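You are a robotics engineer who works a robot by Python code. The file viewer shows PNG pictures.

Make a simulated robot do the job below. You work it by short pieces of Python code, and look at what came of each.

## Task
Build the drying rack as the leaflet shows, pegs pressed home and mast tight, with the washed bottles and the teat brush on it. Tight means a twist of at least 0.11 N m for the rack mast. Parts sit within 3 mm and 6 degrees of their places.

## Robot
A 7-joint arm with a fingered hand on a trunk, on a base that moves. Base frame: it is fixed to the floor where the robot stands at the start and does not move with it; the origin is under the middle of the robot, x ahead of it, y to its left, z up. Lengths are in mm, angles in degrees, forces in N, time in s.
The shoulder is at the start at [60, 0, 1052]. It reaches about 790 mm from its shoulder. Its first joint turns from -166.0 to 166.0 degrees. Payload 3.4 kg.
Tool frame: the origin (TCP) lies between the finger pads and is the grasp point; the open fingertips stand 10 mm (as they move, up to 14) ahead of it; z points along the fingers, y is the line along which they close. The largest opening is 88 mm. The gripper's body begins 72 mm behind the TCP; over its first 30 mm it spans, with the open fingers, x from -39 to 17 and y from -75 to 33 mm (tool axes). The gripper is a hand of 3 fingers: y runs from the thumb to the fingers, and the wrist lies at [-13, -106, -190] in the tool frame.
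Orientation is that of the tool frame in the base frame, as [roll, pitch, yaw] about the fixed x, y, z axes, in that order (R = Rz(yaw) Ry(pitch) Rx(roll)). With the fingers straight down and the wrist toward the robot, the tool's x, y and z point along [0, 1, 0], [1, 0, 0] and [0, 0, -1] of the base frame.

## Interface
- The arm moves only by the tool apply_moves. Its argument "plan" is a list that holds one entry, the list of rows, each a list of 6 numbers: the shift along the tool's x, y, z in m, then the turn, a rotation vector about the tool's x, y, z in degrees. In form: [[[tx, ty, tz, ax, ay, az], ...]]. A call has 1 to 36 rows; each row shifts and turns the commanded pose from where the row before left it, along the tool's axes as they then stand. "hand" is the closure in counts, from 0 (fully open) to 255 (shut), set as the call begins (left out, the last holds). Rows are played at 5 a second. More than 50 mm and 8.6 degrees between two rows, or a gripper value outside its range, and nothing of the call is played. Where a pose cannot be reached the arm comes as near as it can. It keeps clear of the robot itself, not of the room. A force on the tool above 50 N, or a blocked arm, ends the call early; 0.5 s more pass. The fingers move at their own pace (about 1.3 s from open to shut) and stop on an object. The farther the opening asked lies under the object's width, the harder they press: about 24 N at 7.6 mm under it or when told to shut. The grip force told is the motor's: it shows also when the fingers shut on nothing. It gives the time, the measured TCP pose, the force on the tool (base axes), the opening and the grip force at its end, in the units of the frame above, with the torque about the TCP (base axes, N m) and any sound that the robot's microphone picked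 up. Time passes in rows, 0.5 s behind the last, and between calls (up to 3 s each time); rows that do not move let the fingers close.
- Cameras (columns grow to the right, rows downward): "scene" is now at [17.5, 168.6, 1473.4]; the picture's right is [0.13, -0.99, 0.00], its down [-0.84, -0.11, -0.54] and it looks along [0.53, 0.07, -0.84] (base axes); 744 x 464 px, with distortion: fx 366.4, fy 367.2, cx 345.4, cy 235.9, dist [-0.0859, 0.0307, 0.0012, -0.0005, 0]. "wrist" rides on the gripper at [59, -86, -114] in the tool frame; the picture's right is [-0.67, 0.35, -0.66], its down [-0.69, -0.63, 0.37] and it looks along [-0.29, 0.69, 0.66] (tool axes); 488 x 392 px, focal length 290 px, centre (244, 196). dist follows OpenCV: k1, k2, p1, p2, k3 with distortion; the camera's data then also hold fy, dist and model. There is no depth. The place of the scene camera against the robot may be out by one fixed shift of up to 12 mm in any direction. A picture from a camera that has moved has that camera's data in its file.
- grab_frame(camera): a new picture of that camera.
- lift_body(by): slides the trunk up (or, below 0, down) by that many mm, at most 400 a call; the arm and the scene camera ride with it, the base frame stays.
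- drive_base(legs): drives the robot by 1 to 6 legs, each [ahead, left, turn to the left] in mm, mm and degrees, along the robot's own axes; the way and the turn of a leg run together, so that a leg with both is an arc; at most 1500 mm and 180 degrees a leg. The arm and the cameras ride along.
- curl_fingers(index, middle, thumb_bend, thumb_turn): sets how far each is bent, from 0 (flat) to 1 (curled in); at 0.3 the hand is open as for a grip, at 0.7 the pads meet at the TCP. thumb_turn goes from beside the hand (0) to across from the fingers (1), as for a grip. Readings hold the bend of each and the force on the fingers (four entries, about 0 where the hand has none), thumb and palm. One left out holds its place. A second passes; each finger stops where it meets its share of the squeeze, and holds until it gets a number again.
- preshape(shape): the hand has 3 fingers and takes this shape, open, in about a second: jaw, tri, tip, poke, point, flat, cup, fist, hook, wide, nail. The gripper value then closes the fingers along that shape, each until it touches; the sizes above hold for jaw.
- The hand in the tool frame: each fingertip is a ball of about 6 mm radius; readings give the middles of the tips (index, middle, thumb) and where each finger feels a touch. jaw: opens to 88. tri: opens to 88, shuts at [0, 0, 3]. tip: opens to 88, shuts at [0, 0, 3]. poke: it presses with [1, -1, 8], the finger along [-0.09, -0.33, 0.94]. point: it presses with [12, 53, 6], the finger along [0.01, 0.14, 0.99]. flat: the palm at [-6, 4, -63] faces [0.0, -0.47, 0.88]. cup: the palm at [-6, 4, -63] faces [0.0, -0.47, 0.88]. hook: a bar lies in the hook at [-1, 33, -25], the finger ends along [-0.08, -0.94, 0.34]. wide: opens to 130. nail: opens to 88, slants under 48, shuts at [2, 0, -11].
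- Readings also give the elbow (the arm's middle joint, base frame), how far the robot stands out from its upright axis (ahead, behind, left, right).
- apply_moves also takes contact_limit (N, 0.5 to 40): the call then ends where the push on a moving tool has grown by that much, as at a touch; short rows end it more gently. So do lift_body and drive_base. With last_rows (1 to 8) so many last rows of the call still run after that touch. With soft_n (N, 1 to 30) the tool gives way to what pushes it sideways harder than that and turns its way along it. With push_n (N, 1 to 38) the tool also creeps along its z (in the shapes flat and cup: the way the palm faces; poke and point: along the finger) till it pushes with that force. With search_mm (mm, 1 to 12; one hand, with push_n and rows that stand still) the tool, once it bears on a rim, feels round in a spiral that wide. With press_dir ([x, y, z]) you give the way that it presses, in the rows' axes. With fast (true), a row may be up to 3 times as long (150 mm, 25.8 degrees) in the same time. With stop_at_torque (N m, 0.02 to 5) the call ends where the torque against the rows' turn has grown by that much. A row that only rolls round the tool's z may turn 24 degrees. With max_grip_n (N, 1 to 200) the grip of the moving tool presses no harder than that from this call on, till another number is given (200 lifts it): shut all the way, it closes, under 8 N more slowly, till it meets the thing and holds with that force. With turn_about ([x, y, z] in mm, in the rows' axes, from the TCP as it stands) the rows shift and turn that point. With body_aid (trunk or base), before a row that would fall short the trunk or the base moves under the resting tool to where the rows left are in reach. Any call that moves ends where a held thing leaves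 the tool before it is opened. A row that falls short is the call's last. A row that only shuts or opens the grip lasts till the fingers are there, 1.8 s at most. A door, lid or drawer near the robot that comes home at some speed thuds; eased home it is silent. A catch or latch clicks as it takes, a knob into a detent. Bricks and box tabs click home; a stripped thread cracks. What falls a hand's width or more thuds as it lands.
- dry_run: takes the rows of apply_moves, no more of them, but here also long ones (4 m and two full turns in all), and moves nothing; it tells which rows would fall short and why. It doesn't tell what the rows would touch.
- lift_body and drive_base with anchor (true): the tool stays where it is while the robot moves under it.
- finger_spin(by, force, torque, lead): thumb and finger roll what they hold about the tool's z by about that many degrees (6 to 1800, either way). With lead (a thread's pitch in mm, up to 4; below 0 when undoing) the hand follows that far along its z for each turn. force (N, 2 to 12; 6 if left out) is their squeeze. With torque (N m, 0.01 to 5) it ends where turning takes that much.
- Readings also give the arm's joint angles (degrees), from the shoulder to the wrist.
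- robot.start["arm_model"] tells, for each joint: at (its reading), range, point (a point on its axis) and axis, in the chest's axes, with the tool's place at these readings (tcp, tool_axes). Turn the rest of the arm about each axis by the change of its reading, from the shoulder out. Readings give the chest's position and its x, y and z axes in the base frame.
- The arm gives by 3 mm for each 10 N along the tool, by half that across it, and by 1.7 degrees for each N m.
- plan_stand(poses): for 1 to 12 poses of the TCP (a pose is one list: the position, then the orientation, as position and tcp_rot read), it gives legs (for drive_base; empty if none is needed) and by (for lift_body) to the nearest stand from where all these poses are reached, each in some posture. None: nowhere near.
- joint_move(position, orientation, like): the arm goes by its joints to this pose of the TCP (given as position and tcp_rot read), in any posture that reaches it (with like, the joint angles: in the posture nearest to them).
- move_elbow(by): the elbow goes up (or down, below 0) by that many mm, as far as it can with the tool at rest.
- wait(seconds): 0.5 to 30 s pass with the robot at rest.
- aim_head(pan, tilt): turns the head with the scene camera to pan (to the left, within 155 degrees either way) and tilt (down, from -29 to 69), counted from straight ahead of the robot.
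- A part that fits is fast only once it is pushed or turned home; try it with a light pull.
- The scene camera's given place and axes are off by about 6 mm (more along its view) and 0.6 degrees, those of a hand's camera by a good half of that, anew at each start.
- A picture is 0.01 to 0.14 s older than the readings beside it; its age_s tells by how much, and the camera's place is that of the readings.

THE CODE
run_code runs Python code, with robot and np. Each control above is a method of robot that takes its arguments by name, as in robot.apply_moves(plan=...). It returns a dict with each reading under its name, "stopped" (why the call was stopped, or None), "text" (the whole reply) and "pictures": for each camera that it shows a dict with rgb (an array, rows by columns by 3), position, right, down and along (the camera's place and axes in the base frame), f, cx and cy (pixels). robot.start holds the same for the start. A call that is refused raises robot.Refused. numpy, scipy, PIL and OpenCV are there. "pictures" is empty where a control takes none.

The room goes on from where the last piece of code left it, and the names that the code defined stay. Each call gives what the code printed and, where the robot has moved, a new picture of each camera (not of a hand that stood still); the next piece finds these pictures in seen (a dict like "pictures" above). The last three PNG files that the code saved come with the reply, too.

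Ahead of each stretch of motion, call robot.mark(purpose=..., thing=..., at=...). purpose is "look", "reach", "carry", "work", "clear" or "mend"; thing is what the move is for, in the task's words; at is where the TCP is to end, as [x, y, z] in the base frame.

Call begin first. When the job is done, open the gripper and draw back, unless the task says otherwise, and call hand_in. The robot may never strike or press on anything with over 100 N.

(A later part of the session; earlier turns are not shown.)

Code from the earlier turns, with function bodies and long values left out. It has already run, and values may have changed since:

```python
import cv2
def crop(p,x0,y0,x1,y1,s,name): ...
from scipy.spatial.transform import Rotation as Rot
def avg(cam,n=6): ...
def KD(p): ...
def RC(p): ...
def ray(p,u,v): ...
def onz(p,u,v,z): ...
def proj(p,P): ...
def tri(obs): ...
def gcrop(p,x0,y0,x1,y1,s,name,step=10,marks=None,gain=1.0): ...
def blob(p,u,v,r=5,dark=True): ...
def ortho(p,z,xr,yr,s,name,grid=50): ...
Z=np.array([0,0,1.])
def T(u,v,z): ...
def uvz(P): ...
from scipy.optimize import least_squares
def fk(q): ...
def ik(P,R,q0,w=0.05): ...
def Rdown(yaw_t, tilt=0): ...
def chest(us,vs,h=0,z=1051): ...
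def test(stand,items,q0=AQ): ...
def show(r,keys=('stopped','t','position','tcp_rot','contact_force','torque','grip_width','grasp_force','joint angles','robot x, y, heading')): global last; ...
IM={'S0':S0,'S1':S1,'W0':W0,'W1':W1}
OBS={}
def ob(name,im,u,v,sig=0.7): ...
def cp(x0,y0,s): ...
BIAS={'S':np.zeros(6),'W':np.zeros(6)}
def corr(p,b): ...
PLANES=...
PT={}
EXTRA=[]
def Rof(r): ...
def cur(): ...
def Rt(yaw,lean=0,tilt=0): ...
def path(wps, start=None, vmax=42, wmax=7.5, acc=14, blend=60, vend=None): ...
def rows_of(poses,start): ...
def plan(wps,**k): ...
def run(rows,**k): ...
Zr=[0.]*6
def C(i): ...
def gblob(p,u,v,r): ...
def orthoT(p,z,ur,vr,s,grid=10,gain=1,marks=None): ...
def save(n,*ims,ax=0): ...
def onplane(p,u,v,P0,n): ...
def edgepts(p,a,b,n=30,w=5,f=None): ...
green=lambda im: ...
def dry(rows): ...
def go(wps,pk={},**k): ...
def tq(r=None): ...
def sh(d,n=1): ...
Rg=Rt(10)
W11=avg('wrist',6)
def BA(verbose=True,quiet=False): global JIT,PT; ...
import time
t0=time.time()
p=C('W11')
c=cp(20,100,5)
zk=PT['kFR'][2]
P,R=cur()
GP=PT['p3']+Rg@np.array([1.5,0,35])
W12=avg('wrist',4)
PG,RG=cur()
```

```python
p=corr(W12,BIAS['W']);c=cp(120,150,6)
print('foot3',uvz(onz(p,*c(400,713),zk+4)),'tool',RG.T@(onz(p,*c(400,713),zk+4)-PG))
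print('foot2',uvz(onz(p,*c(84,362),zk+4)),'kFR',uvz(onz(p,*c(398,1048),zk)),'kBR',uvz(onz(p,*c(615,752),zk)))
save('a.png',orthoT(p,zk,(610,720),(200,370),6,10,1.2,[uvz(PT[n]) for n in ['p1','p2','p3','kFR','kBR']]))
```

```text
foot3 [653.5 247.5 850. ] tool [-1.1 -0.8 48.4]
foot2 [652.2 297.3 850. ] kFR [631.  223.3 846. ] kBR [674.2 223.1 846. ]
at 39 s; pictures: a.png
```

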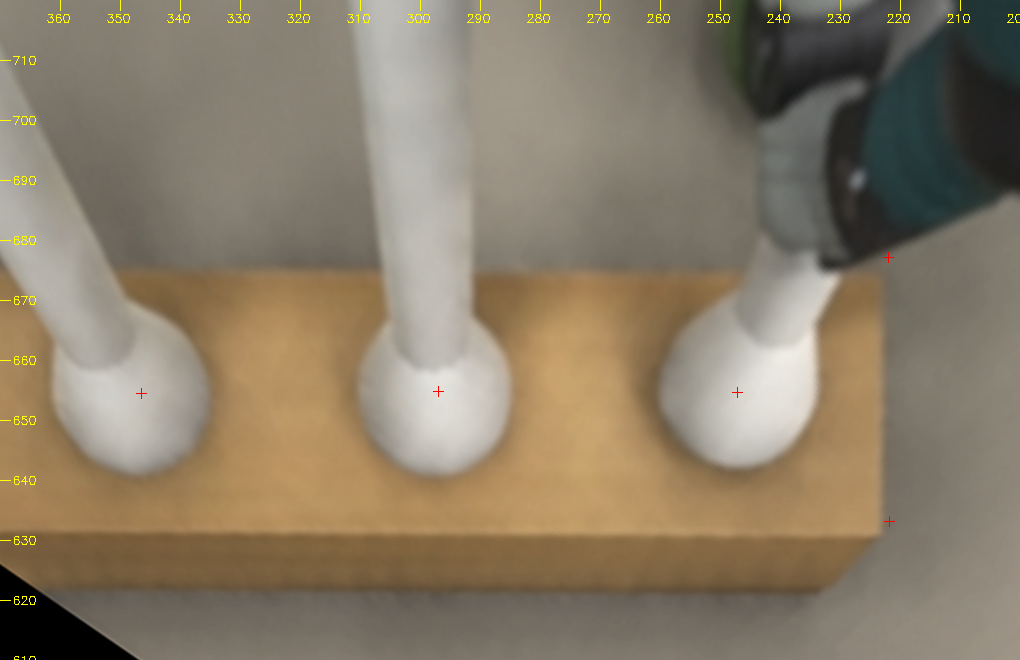

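```python
robot.mark(purpose='mend',thing='peg (grip anew)',at=(PT['p3']+Z*18).tolist())
P,R=cur()
r=run([Zr]*2+plan([(PT['p3']+Z*18,Rg)],acc=12),hand=130)
r=robot.preshape(shape='tip');show(r);print(r['fingertips'],r['bend'])
W13=avg('wrist',4);IM['W13']=W13
gcrop(W13,0,60,360,392,3,'a.png',20,marks=proj(C('W13'),[PT[n] for n in ['p1','p2','p3','kFR','kBR','pea']]),gain=1.2)
```

```text
stopped: None; t: 42.5; position: [509.5, 478.6, 952.2]; tcp_rot: [-179.7, 0.0, 122.9]; contact_force: [-0.5, -0.9, -0.5]; torque: [0.02, 0.04, -0.01]; grip_width: 43.3; grasp_force: 0.0; joint angles: [28.5, 9.3, 64.3, 124.8, -55.9, 26.5, 68.6]; robot x, y, heading: [198.5, 127.1, 22.7]
  uvz [653.9 247.2 952.2]
  finger forces: [0.0, 0.0, 0.0, 0.0, 0.0, 0.0] | fingertips: [[5.0, 27.6, 2.3], [-9.0, 27.9, 4.0], [-0.9, -27.5, 2.5]] | joints allow a turn about the tool's z of: [170.0, -210.0]
stopped: None; t: 43.4; position: [509.5, 478.5, 952.2]; tcp_rot: [-179.7, 0.0, 122.9]; contact_force: [0.7, -0.3, -0.1]; torque: [0.01, 0.0, 0.02]; grip_width: 83.8; grasp_force: 0.0; joint angles: [28.5, 9.3, 64.3, 124.7, -55.9, 26.5, 68.6]; robot x, y, heading: [198.5, 127.0, 22.7]
  uvz [653.8 247.1 952.2]
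[[-0.5, 49.7, 1.7], [-8.5, -3.1, -37.6], [-0.4, -50.7, 0.6]] [0.3, 0.92, 0.33, 0.98]
at 43 s; pictures: scene, wrist, a.png
```

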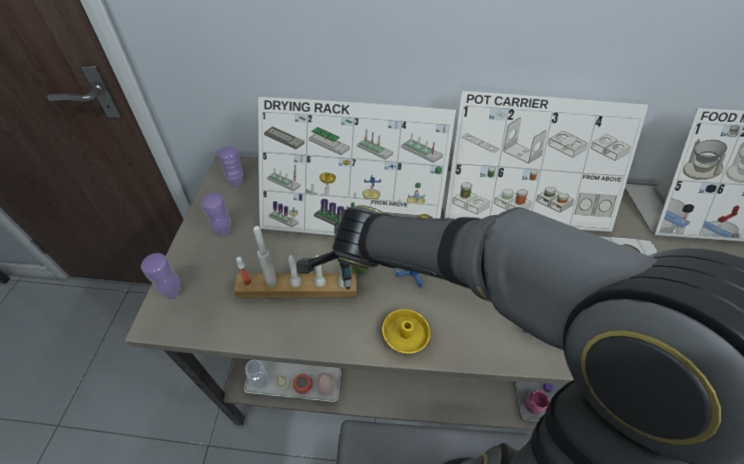

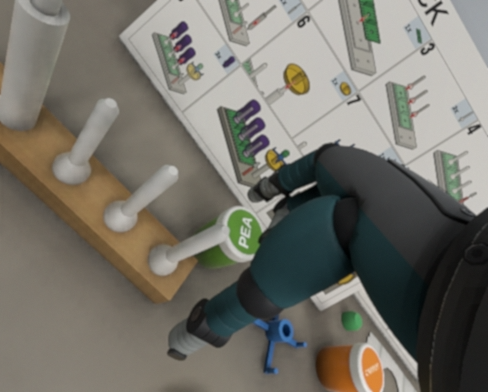

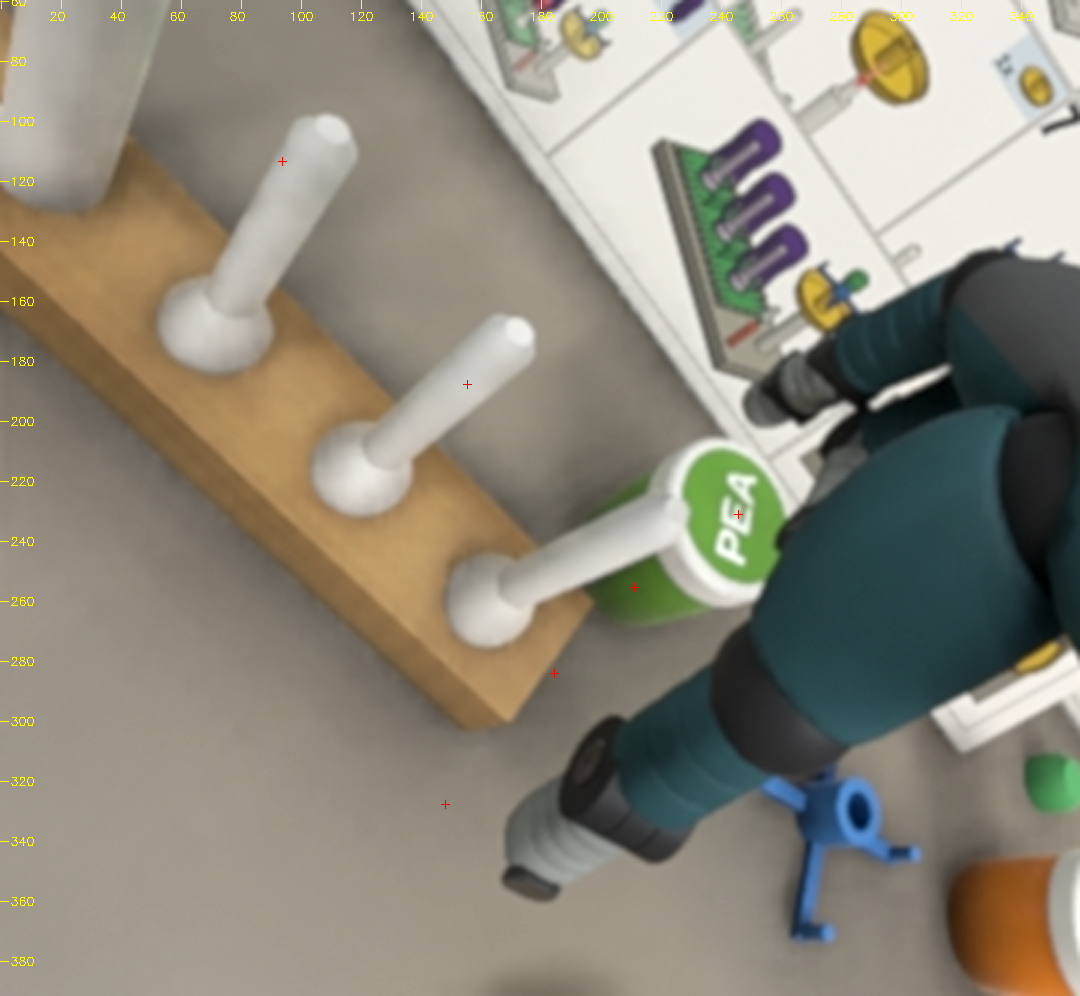

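```python
gcrop(W13,40,85,260,310,5,'a.png',10,gain=1.0)
S4=avg('scene',6);gcrop(S4,220,215,380,315,8,'b.png',10)
```

```text
at 43 s; pictures: a.png, b.png
```

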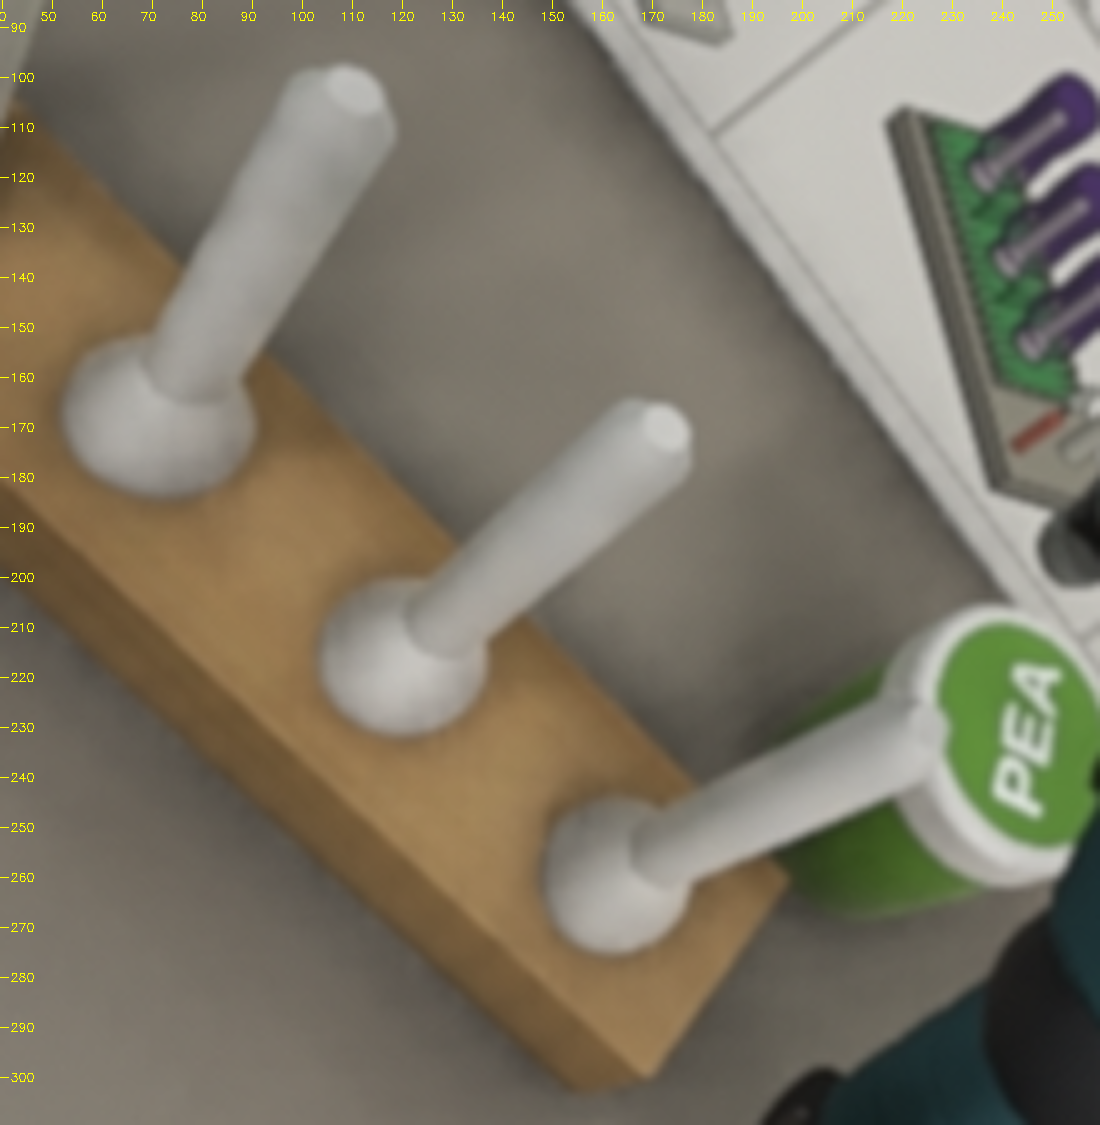

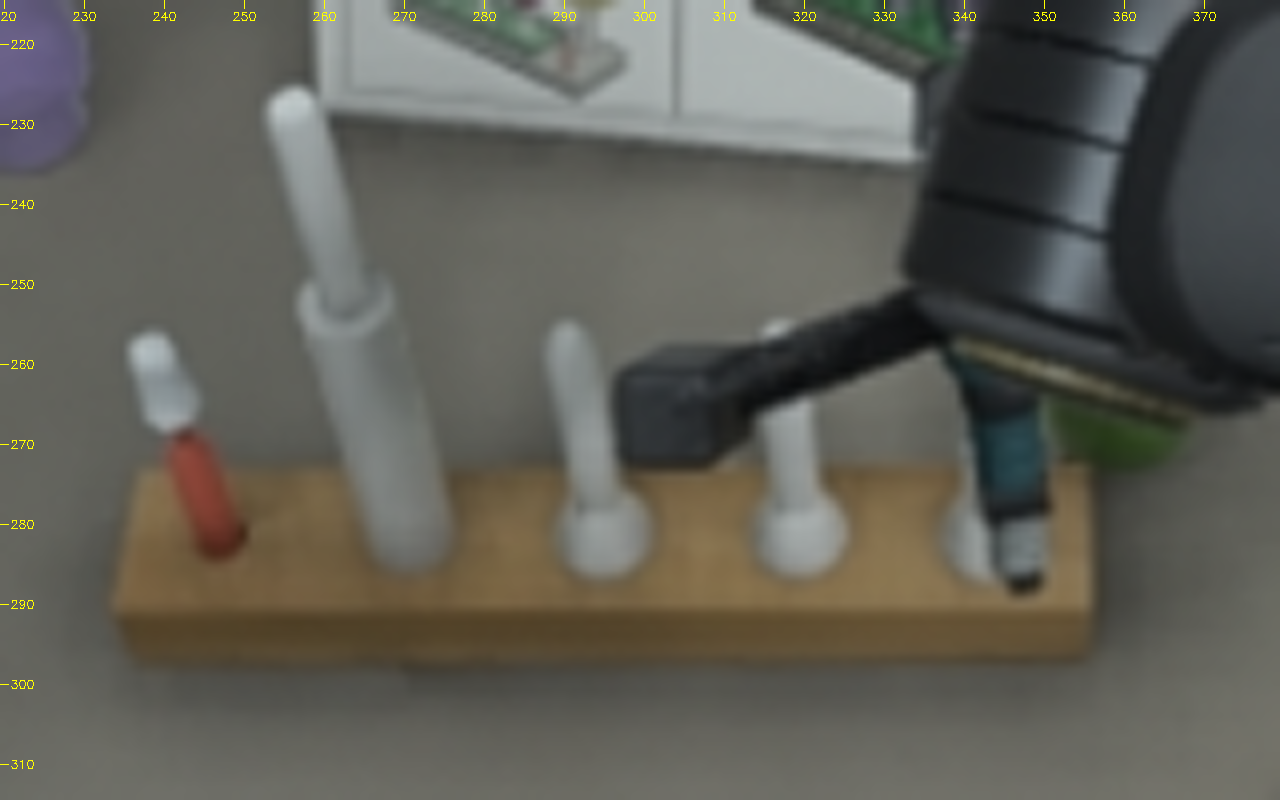

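```python
p=corr(W13,BIAS['W']);c=cp(40,85,5);ZP=PT['p3'][2]
NP={}
for n,a,b in [('p1',(354,90),(159,417)),('p2',(666,427),(403,657)),('p3',(925,728),(617,877))]:
    NP[n]=onz(p,*c(*a),ZP);print(n,uvz(NP[n]),'foot',uvz(onz(p,*c(*b),zk+4)))
Rg=Rt(5)
GP=NP['p3']+Rg@np.array([0.4,0,20])
robot.mark(purpose='reach',thing='peg',at=GP.tolist())
r=go([(GP+Z*24,Rg),(GP,Rg)],dict(acc=8,blend=12),hand=140)
print(r['fingertips'])
W14=avg('wrist',4);IM['W14']=W14;P,R=cur()
gcrop(W14,100,130,330,350,5,'a.png',10,gain=1.2,marks=proj(C('W14'),[NP[n] for n in ['p2','p3']]+[P+R@np.array(t) for t in r['fingertips']]))
```

```text
p1 [667.6 349.2 933.6] foot [667. 349. 850.]
p2 [672.3 299.5 933.6] foot [671.4 299.4 850. ]
p3 [674.6 250.9 933.6] foot [674.6 250.6 850. ]
stopped: None; t: 45.1; position: [527.7, 489.8, 913.3]; tcp_rot: [179.6, 0.0, 117.2]; contact_force: [0.4, 0.6, 0.1]; torque: [-0.02, -0.03, 0.02]; grip_width: 38.9; grasp_force: 0.0; joint angles: [13.8, 21.0, 51.7, 121.6, -77.9, 32.5, 91.3]; robot x, y, heading: [198.5, 127.0, 22.7]
  uvz [675.  250.6 913.3]
  finger forces: [0.0, 0.0, 0.0, 0.1, 0.0, 0.0] | fingertips: [[0.0, 25.5, 2.7], [-6.5, -2.9, -38.4], [-0.6, -26.4, 2.7]] | joints allow a turn about the tool's z of: [150.0, -220.0]
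[[0.0, 25.5, 2.7], [-6.5, -2.9, -38.4], [-0.6, -26.4, 2.7]]
at 45 s; pictures: scene, wrist, a.png
```

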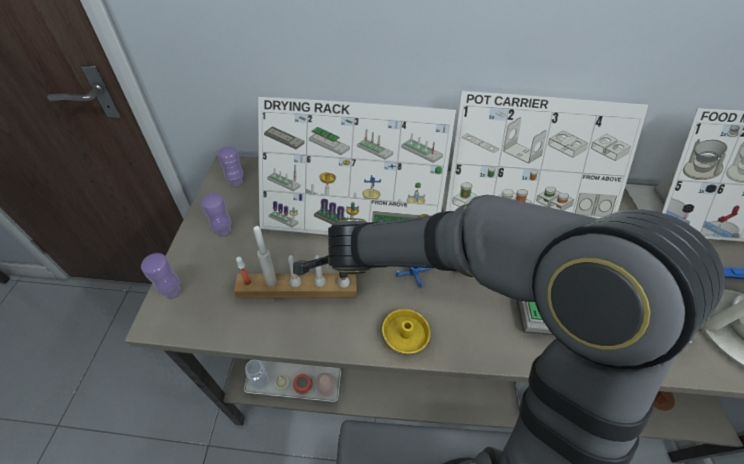

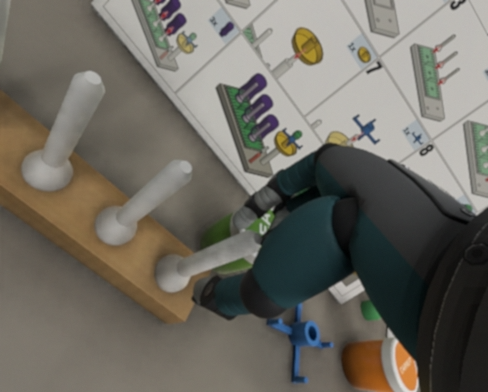

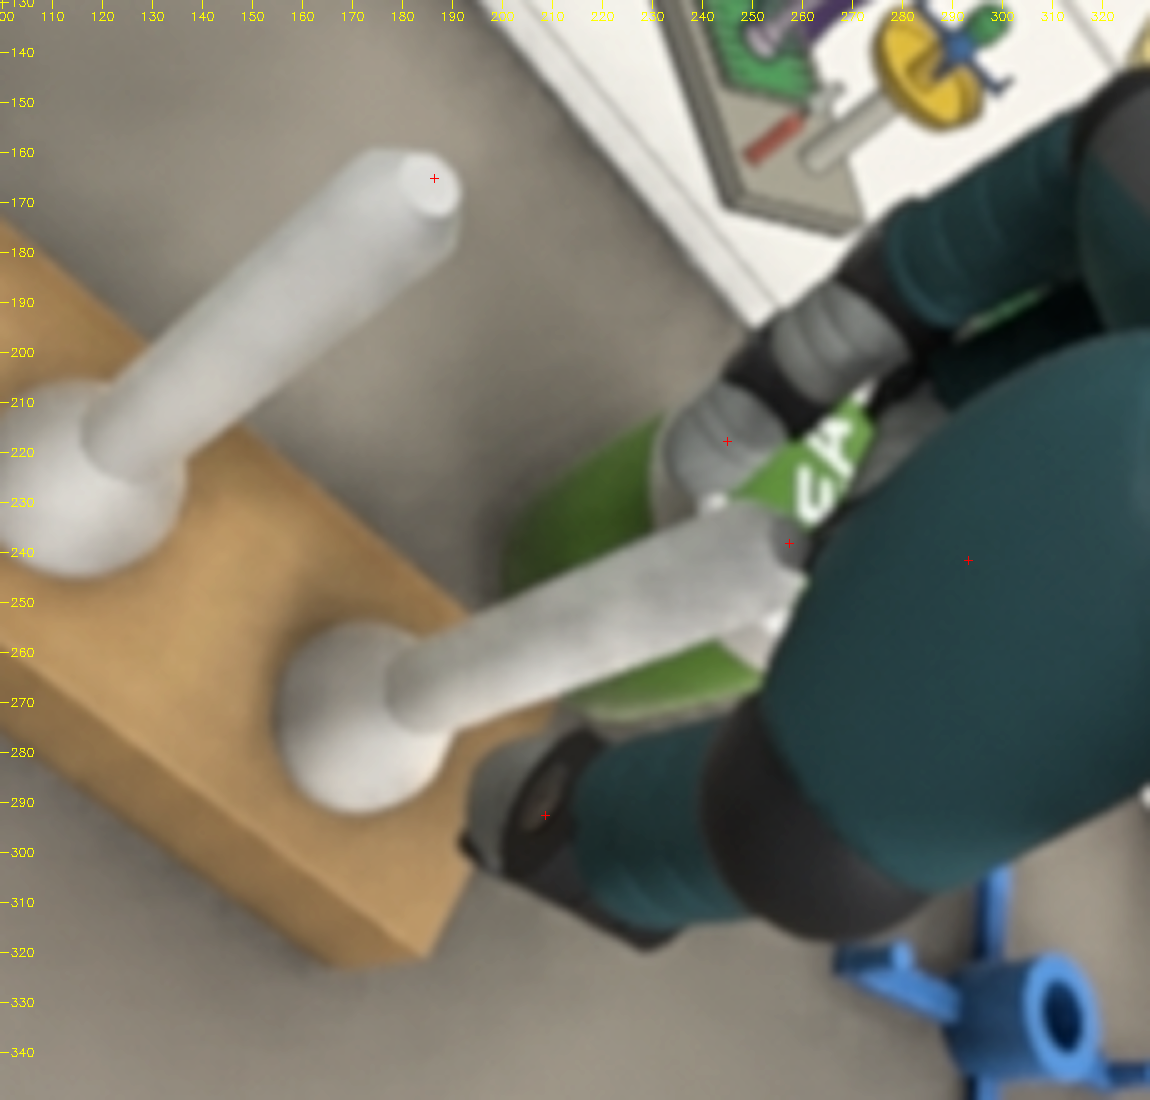

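```python
r=run([Zr],hand=255);print(*tq())
W15=avg('wrist',4);IM['W15']=W15;PG,RG=cur()
gcrop(W15,100,130,330,350,5,'a.png',10,gain=1.2,marks=proj(C('W15'),[NP[n] for n in ['p2','p3']]))
```

```text
stopped: None; t: 47.2; position: [527.9, 489.9, 913.5]; tcp_rot: [179.6, 0.0, 117.2]; contact_force: [0.6, 0.0, -0.1]; torque: [0.02, -0.01, -0.01]; grip_width: 8.0; grasp_force: 24.2; joint angles: [13.8, 21.0, 51.7, 121.6, -78.0, 32.5, 91.3]; robot x, y, heading: [198.5, 127.0, 22.7]
  uvz [675.2 250.6 913.5]
  mean force: [0.1, 0.01, 0.1] | finger forces: [21.7, 0.0, 0.0, 0.0, 21.3, 0.1] | fingertips: [[0.0, 8.7, 3.0], [-6.4, -2.9, -44.7], [0.3, -9.1, 1.3]] | touch: [[1.0, 5.8, 3.3], -, [0.2, -5.6, 2.3]] | joints allow a turn about the tool's z of: [150.0, -220.0]
F [ 0.6 -0.2 -0.1] Fm [ 0.1 -0.   0.1] T(Nmm) [ 14.7 -16.9 -10. ]
at 47 s; pictures: scene, wrist, a.png
```

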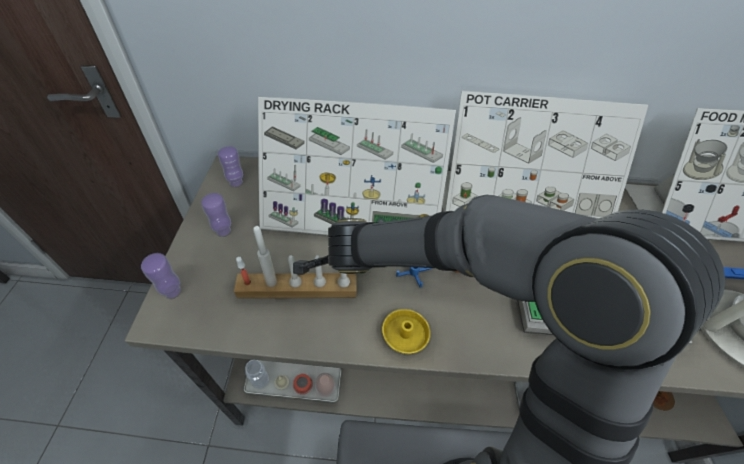

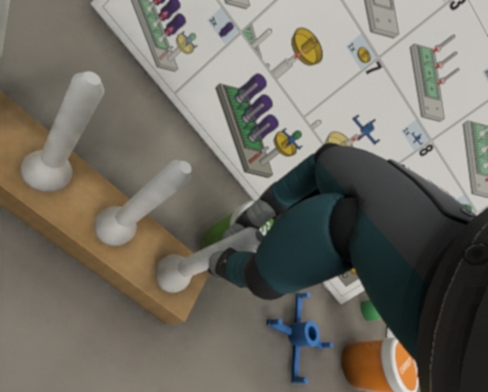

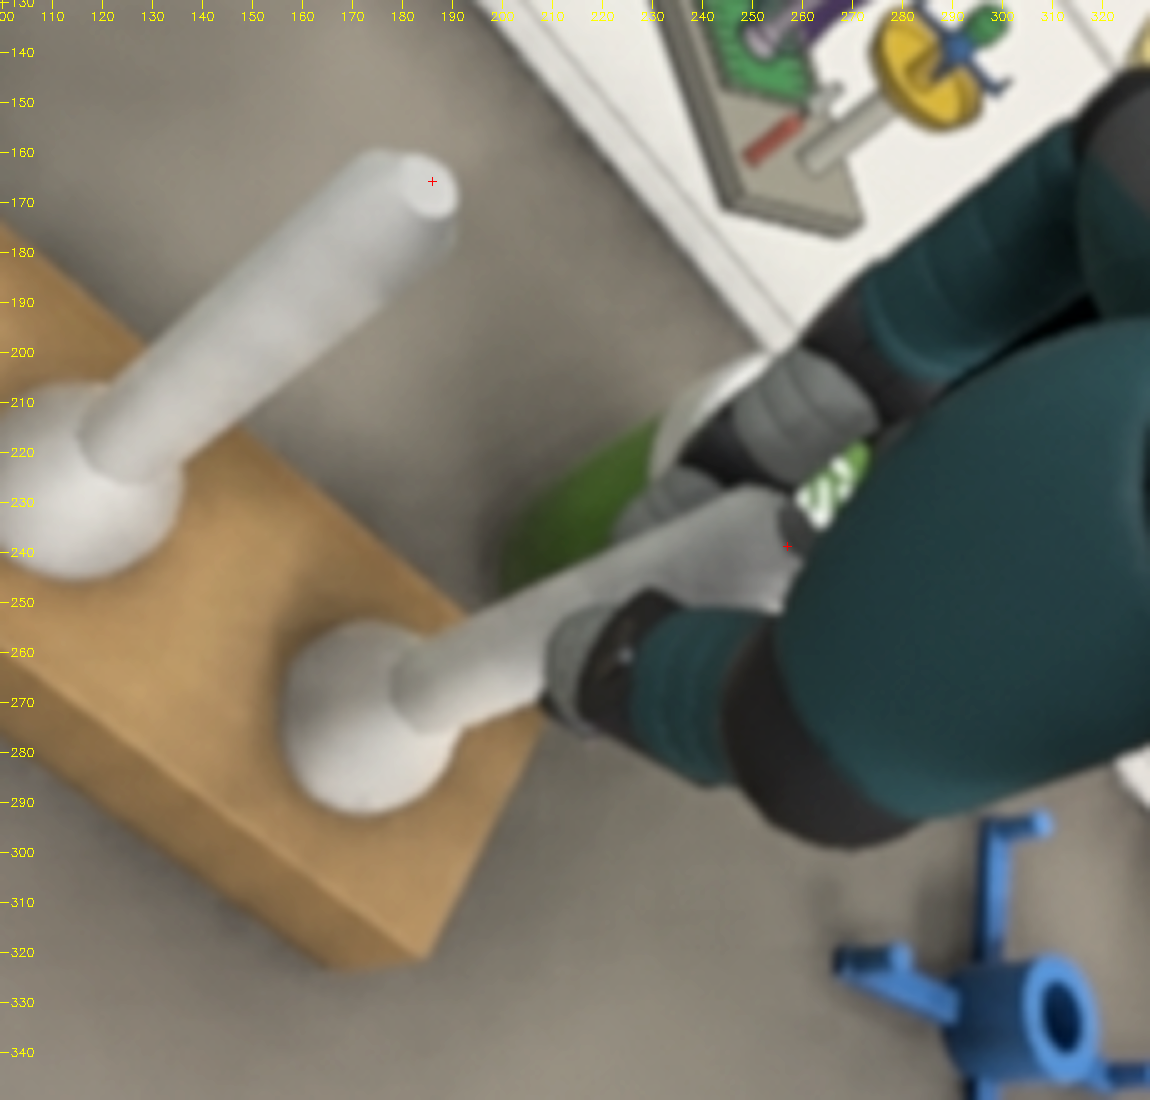

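```python
Rq=Rt(-20)
H3=PT['h3']
robot.mark(purpose='carry',thing='peg',at=(H3+Z*71).tolist())
r=go([(PG+Z*75,RG),(T(660,-250,988),Rq),(H3+Z*112,Rq)],dict(acc=9,blend=[35,40]))
W16=avg('wrist',6);IM['W16']=W16;P,R=cur()
gcrop(W16,40,130,300,392,5,'a.png',10,gain=1.1,marks=proj(C('W16'),[PT[n] for n in ['h1','h2','h3','hm','hb']]))
S5=avg('scene',6);gcrop(S5,560,240,700,350,9,'b.png',10,marks=proj(corr(S5,BIAS['S']),[PT[n] for n in ['h1','h2','h3','hm','hb']]+[P+R[:,2]*k for k in (67,85)]))
```

```text
stopped: None; t: 52.3; position: [726.4, -29.9, 954.3]; tcp_rot: [-179.6, 0.2, 92.7]; contact_force: [0.2, 0.1, 0.3]; torque: [0.01, 0.0, -0.01]; grip_width: 8.0; grasp_force: 24.0; joint angles: [52.2, 23.8, 2.1, 97.7, 34.3, 30.5, -56.2]; robot x, y, heading: [198.5, 127.0, 22.7]
  uvz [ 659.7 -305.6  954.3]
  finger forces: [21.0, 0.0, 0.0, 0.0, 21.0, 0.0] | fingertips: [[0.0, 8.7, 3.0], [-7.7, -2.1, -49.0], [0.3, -9.1, 1.3]] | touch: [[1.7, 5.8, 3.6], -, [-0.3, -5.3, 1.0]] | joints allow a turn about the tool's z of: [140.0, -80.0]
at 52 s; pictures: scene, wrist, a.png, b.png
```

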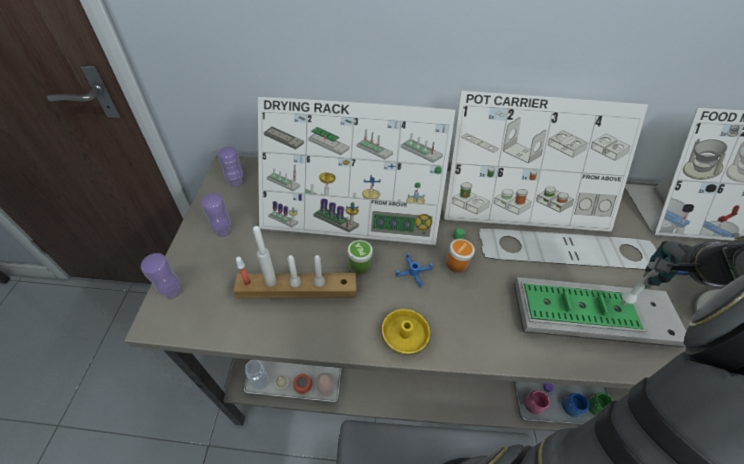

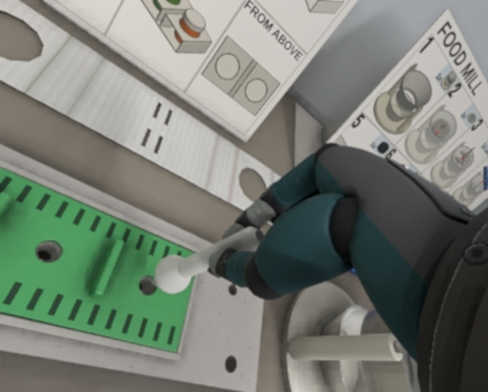

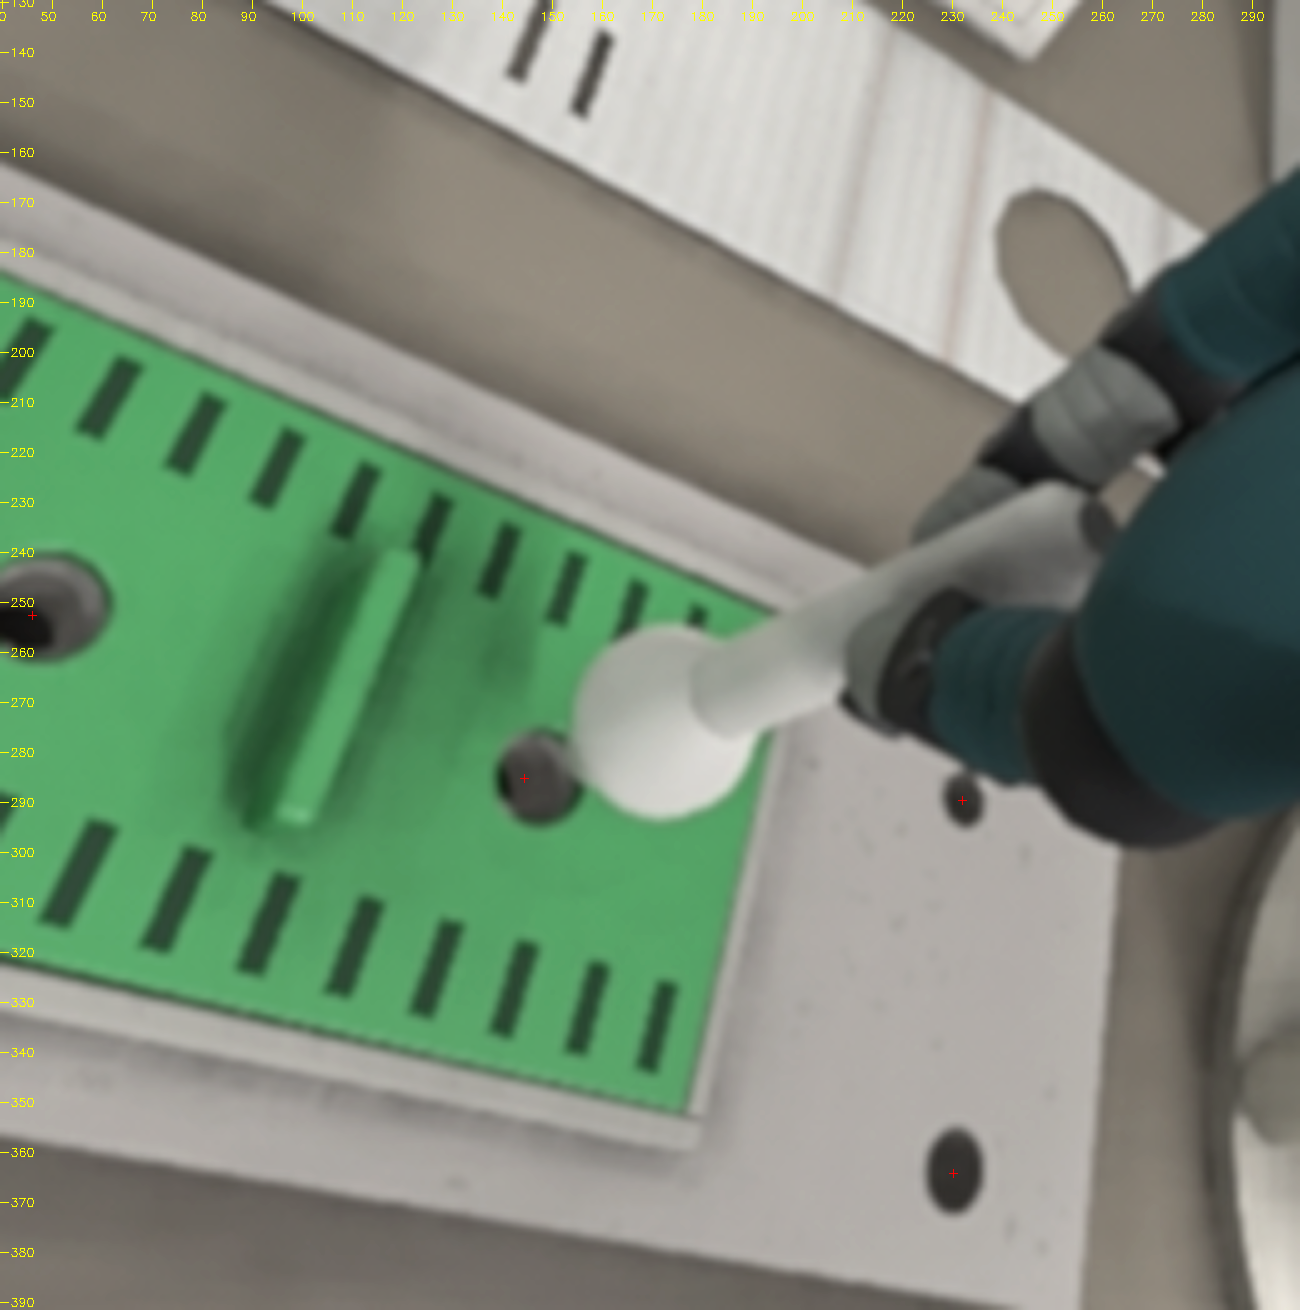

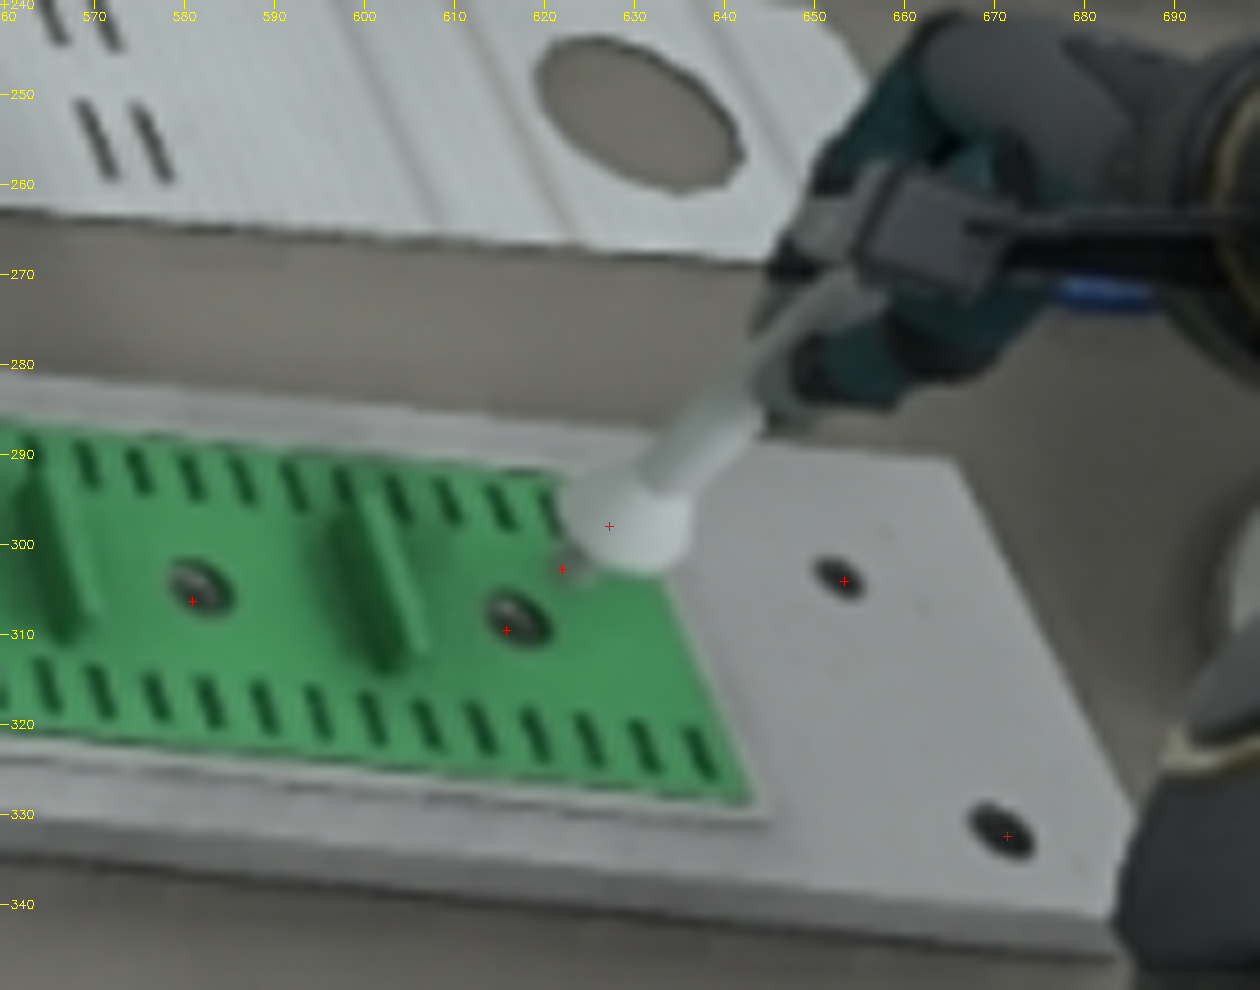

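```python
def ring(p,u,v,r0,w=4,a0=0,a1=360,n=48,f=None,sign=0,ell=(1,1)):
    im=p['rgb'].astype(np.float32);g=np.ascontiguousarray(f(im) if f else im.mean(2));out=[]
    for a in np.radians(np.linspace(a0,a1,n,endpoint=False)):
        nn=np.array([np.cos(a)*ell[0],np.sin(a)*ell[1]]);s=np.arange(r0-w,r0+w+.01,.25);xy=(np.array([u,v])+s[:,None]*nn).astype(np.float32)
        pr=cv2.remap(g,xy[None,:,0],xy[None,:,1],cv2.INTER_CUBIC)[0];gr=np.gradient(pr);gr=np.abs(gr) if sign==0 else gr*sign
        k=gr.argmax();lo,hi=max(0,k-5),k+6;ww=np.clip(gr[lo:hi]-.5*gr[k],0,None)
        out.append(np.array([u,v])+nn*(s[lo:hi]@ww)/ww.sum())
    return np.array(out)
def fitc(XY,r=None):
    c0=XY.mean(0);f=(lambda x:np.linalg.norm(XY-x[:2],axis=1)-(x[2] if r is None else r))
    s=least_squares(f,np.r_[c0,np.linalg.norm(XY-c0,axis=1).mean()],loss='soft_l1',f_scale=.15)
    return s.x[:2],(s.x[2] if r is None else r),float(np.median(np.abs(s.fun)))
def circ_z(p,E,z,r=None):
    X=np.array([onz(p,*e,z) for e in E]);c,rr,e=fitc(X[:,:2],r);return np.r_[c,z],rr,e
def toolcam(p,pose):
    P,R=pose;q=dict(p);q['position']=R.T@(p['position']-P)
    for k in ('right','down','along'): q[k]=R.T@np.array(p[k])
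    return q
np.set_printoptions(precision=2)
ob('hm','W16',*blob(W16,232.3,289.5,r=7),.3);ob('hb','W16',*blob(W16,230.5,363.5,r=11),.3)
c=cp(0,0,1)
for n,a in zip(['sl1','sl2','sl3','sl4'],[(157,108),(167,116),(146,138),(158,144)]): ob(n,'W16',*blob(W16,*a,r=8) if n in('sl3x',) else a,1.0)
for n in ['sl1','sl2','sl3','sl4']: del OBS[n]['W16']
BA(['h1','h2','h3','hm','hb'])
TC=toolcam(corr(W16,BIAS['W']),(P,R));print('cam in tool',TC['position'])
E15=ring(W15,173,273,18,a0=40,a1=290,sign=-1);E16=ring(W16,172.5,273.5,18.5,a0=40,a1=290,f=green,sign=1)
print('W15 collar',circ_z(TC,E15,66.5),'W16',circ_z(TC,E16,66.5))
E3=ring(W16,147.5,285,9,a0=60,a1=300,f=green,sign=1);E2=ring(W16,49,250.5,12,w=4,f=green,sign=1,ell=(1.1,.92))
zm=PT['h3'][2]+3
for E in (E3,E2):
    a,b,e=circ_z(C('W16'),E,zm);print('mat hole',uvz(a),b,e)
gcrop(W16,25,225,205,305,8,'a.png',10,marks=np.r_[E16,E3,E2])
```

```text
bias W [1.42, 0.96, -4.92, 0.11, 0.13, 0.25] sd [1.03, 0.91, 0.98, 0.11, 0.11, 0.09] last jit W16 [-0.4, 0.73, 0.19, -0.08, -0.08, -0.02]
h1       [ 662.57 -163.35  845.12] [0.65 0.63 1.43]
h2       [ 660.21 -235.12  845.27] [0.69 0.67 1.45]
h3       [ 658.53 -307.11  845.2 ] [0.85 0.77 1.46]
hm       [ 678.86 -394.37  845.09] [0.98 0.89 1.46]
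hb       [ 613.93 -400.77  845.61] [0.93 0.86 1.48]
cam in tool [  58.72  -88.42 -118.16]
W15 collar (array([-2.48,  1.57, 66.5 ]), np.float64(13.103771237036666), 0.21066094453924844) W16 (array([-2.11,  0.54, 66.5 ]), np.float64(13.526162737432992), 0.20691255841644018)
mat hole [ 656.12 -307.73  848.2 ] 7.082266360040868 0.13810207503444616
mat hole [ 658.72 -235.78  848.2 ] 7.2429439087180345 0.05205686650271213
at 52 s; pictures: a.png
```

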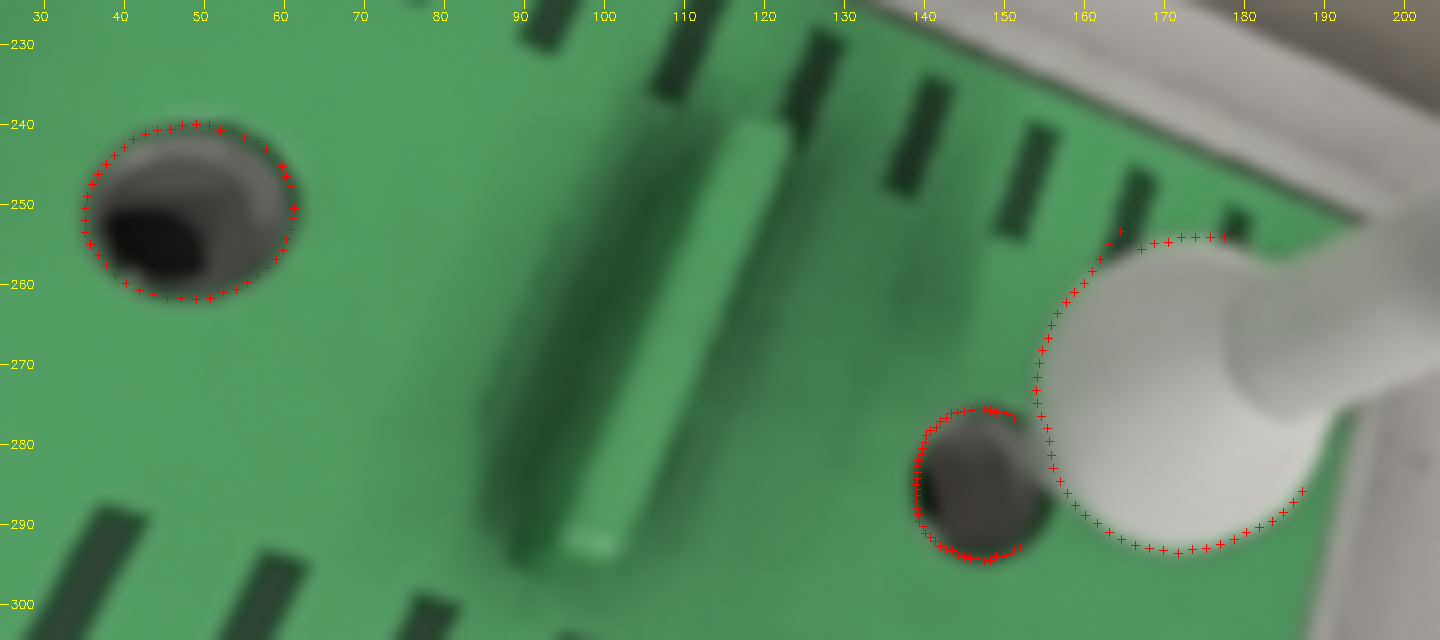

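```python
ob('hm','W16',232.3,289.5,.3)
BA(['h1','h2','h3','hm','hb'])
for E in (E3,E2):
    a,b,e=circ_z(C('W16'),E,zm);print('mat hole',uvz(a),b,e)
p=corr(W15,BIAS['W']);c=cp(100,130,5)
top=onz(p,*c(428,185),ZP);Ec=ring(W15,115.5,225.5,19.5,a0=20,a1=280,sign=-1)
print('p2 top',uvz(top))
for z in (846,848,850): a,b,e=circ_z(p,Ec,z);print(z,uvz(a),b,e)
TC=toolcam(corr(W16,BIAS['W']),(P,R))
E14=ring(W14,172.5,273,18,a0=40,a1=290,sign=-1);E16=ring(W16,172.5,273.5,18.5,a0=40,a1=290,f=lambda im:im[...,2],sign=-1)
for z in (63.5,65.5): print(z,'W14',circ_z(TC,E14,z),'\n   W15',circ_z(TC,E15,z),'\n   W16',circ_z(TC,E16,z))
```

```text
bias W [1.45, 0.4, -5.17, 0.04, 0.09, 0.29] sd [1.03, 0.89, 0.97, 0.11, 0.11, 0.09] last jit W16 [-0.06, 0.03, -0.04, -0.01, -0.01, 0.0]
h1       [ 661.92 -163.04  844.7 ] [0.61 0.61 1.42]
h2       [ 659.57 -234.9   844.81] [0.65 0.65 1.45]
h3       [ 657.6  -306.71  844.79] [0.8  0.75 1.45]
hm       [ 677.02 -393.32  844.82] [0.89 0.85 1.46]
hb       [ 614.6  -401.37  844.81] [0.85 0.83 1.45]
mat hole [ 657.34 -307.64  848.2 ] 7.116051647917229 0.13863864456815156
mat hole [ 660.01 -235.36  848.2 ] 7.2780685113881844 0.052830487492899536
p2 top [671.57 299.51 933.64]
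846 [673.22 299.15 846.  ] 12.886106181945566 0.2659124293654198
848 [672.22 299.19 848.  ] 12.745988887886524 0.2633186462788224
850 [671.23 299.22 850.  ] 12.605871797899225 0.2605517471514789
63.5 W14 (array([-0.64, -0.12, 63.5 ]), np.float64(12.772186821654866), 0.1827597669548151) 
   W15 (array([-1.15,  0.17, 63.5 ]), np.float64(12.908643932966456), 0.20704892222854898) 
   W16 (array([-0.71, -0.98, 63.5 ]), np.float64(13.120334945526773), 0.19886374590075118)
65.5 W14 (array([-1.3 ,  0.84, 65.5 ]), np.float64(12.912478665784953), 0.18463832066301222) 
   W15 (array([-1.81,  1.14, 65.5 ]), np.float64(13.050323946478093), 0.20915164942942077) 
   W16 (array([-1.37, -0.02, 65.5 ]), np.float64(13.264402156296743), 0.2010126040675937)
at 52 s; pictures: none, as the robot has not moved
```

```python
def intool(im,H,pose):
    t=toolcam(corr(IM[im],BIAS['W']),pose);q=C(im)
    return t['position']+RC(t)@RC(q).T@(H-q['position'])
def align(R,d,target=-Z):
    a=R@(d/np.linalg.norm(d));ax=np.cross(a,target);s=np.linalg.norm(ax)
    return R if s<1e-9 else Rot.from_rotvec(ax/s*np.arctan2(s,a@target)).as_matrix()@R
pin=np.array([.4,.1,2.5]);col=np.array([-.95,-.65,64.2]);d=(col-pin)/np.linalg.norm(col-pin);tip=col+d*22.3
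H=P+R@intool('W16',T(657.5,-307,848),(P,R))
R1=align(R,d);P1=H+Z*3-R1@tip;print(uvz(P1-P))
r=go([(P1,R1)],dict(acc=6))
dn=(R1.T@-Z).tolist()
r=run(sh(-Z*27,9),contact_limit=5);print(*tq())
W17=avg('wrist',4);gcrop(W17,80,180,280,350,6,'a.png',10)
```

```text
[ -2.35  -1.85 -16.75]
stopped: None; t: 53.3; position: [725.0, -33.0, 938.5]; tcp_rot: [179.3, -1.5, 92.3]; contact_force: [1.0, 0.0, -0.2]; torque: [-0.01, 0.01, 0.01]; grip_width: 8.0; grasp_force: 24.2; joint angles: [55.6, 25.5, 4.8, 99.0, 39.1, 28.5, -61.4]; robot x, y, heading: [198.5, 127.0, 22.7]
  uvz [ 657.18 -307.93  938.5 ]
  finger forces: [21.0, 0.0, 0.1, 0.1, 21.0, 0.1] | fingertips: [[0.0, 8.7, 3.0], [-7.7, -2.1, -49.0], [0.3, -9.1, 1.3]] | touch: [[0.7, 6.6, 2.9], -, [-0.2, -4.9, 2.3]] | joints allow a turn about the tool's z of: [150.0, -90.0]
stopped: stopped in row 9: the force on the tool changed by as much as was asked; the commanded pose now lies on the row's line, as far along as the tool got; t: 55.6; position: [724.8, -32.2, 919.1]; tcp_rot: [179.3, -1.5, 92.3]; contact_force: [1.6, -0.2, -1.2]; torque: [0.02, -0.03, 0.02]; grip_width: 8.0; grasp_force: 24.1; joint angles: [56.9, 27.6, 6.4, 99.8, 41.1, 26.1, -64.4]; robot x, y, heading: [198.5, 127.0, 22.7]
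  uvz [ 657.31 -307.12  919.1 ]
  finger forces: [21.7, 0.0, 0.0, 0.0, 21.2, 0.0] | fingertips: [[0.0, 8.7, 3.0], [-7.7, -2.1, -49.0], [0.3, -9.1, 1.3]] | touch: [[1.0, 5.4, 3.4], -, [-0.3, -4.3, 2.1]] | joints allow a turn about the tool's z of: [150.0, -90.0] | stopped in row 9: the force on the tool changed by as much as was asked; the commanded pose now lies on the row's line, as far along as the tool got
F [ 1.4 -0.8 -1.2] Fm [0. 0. 0.] T(Nmm) [  7.   -35.37  20.  ]
at 56 s; pictures: scene, wrist, a.png
```

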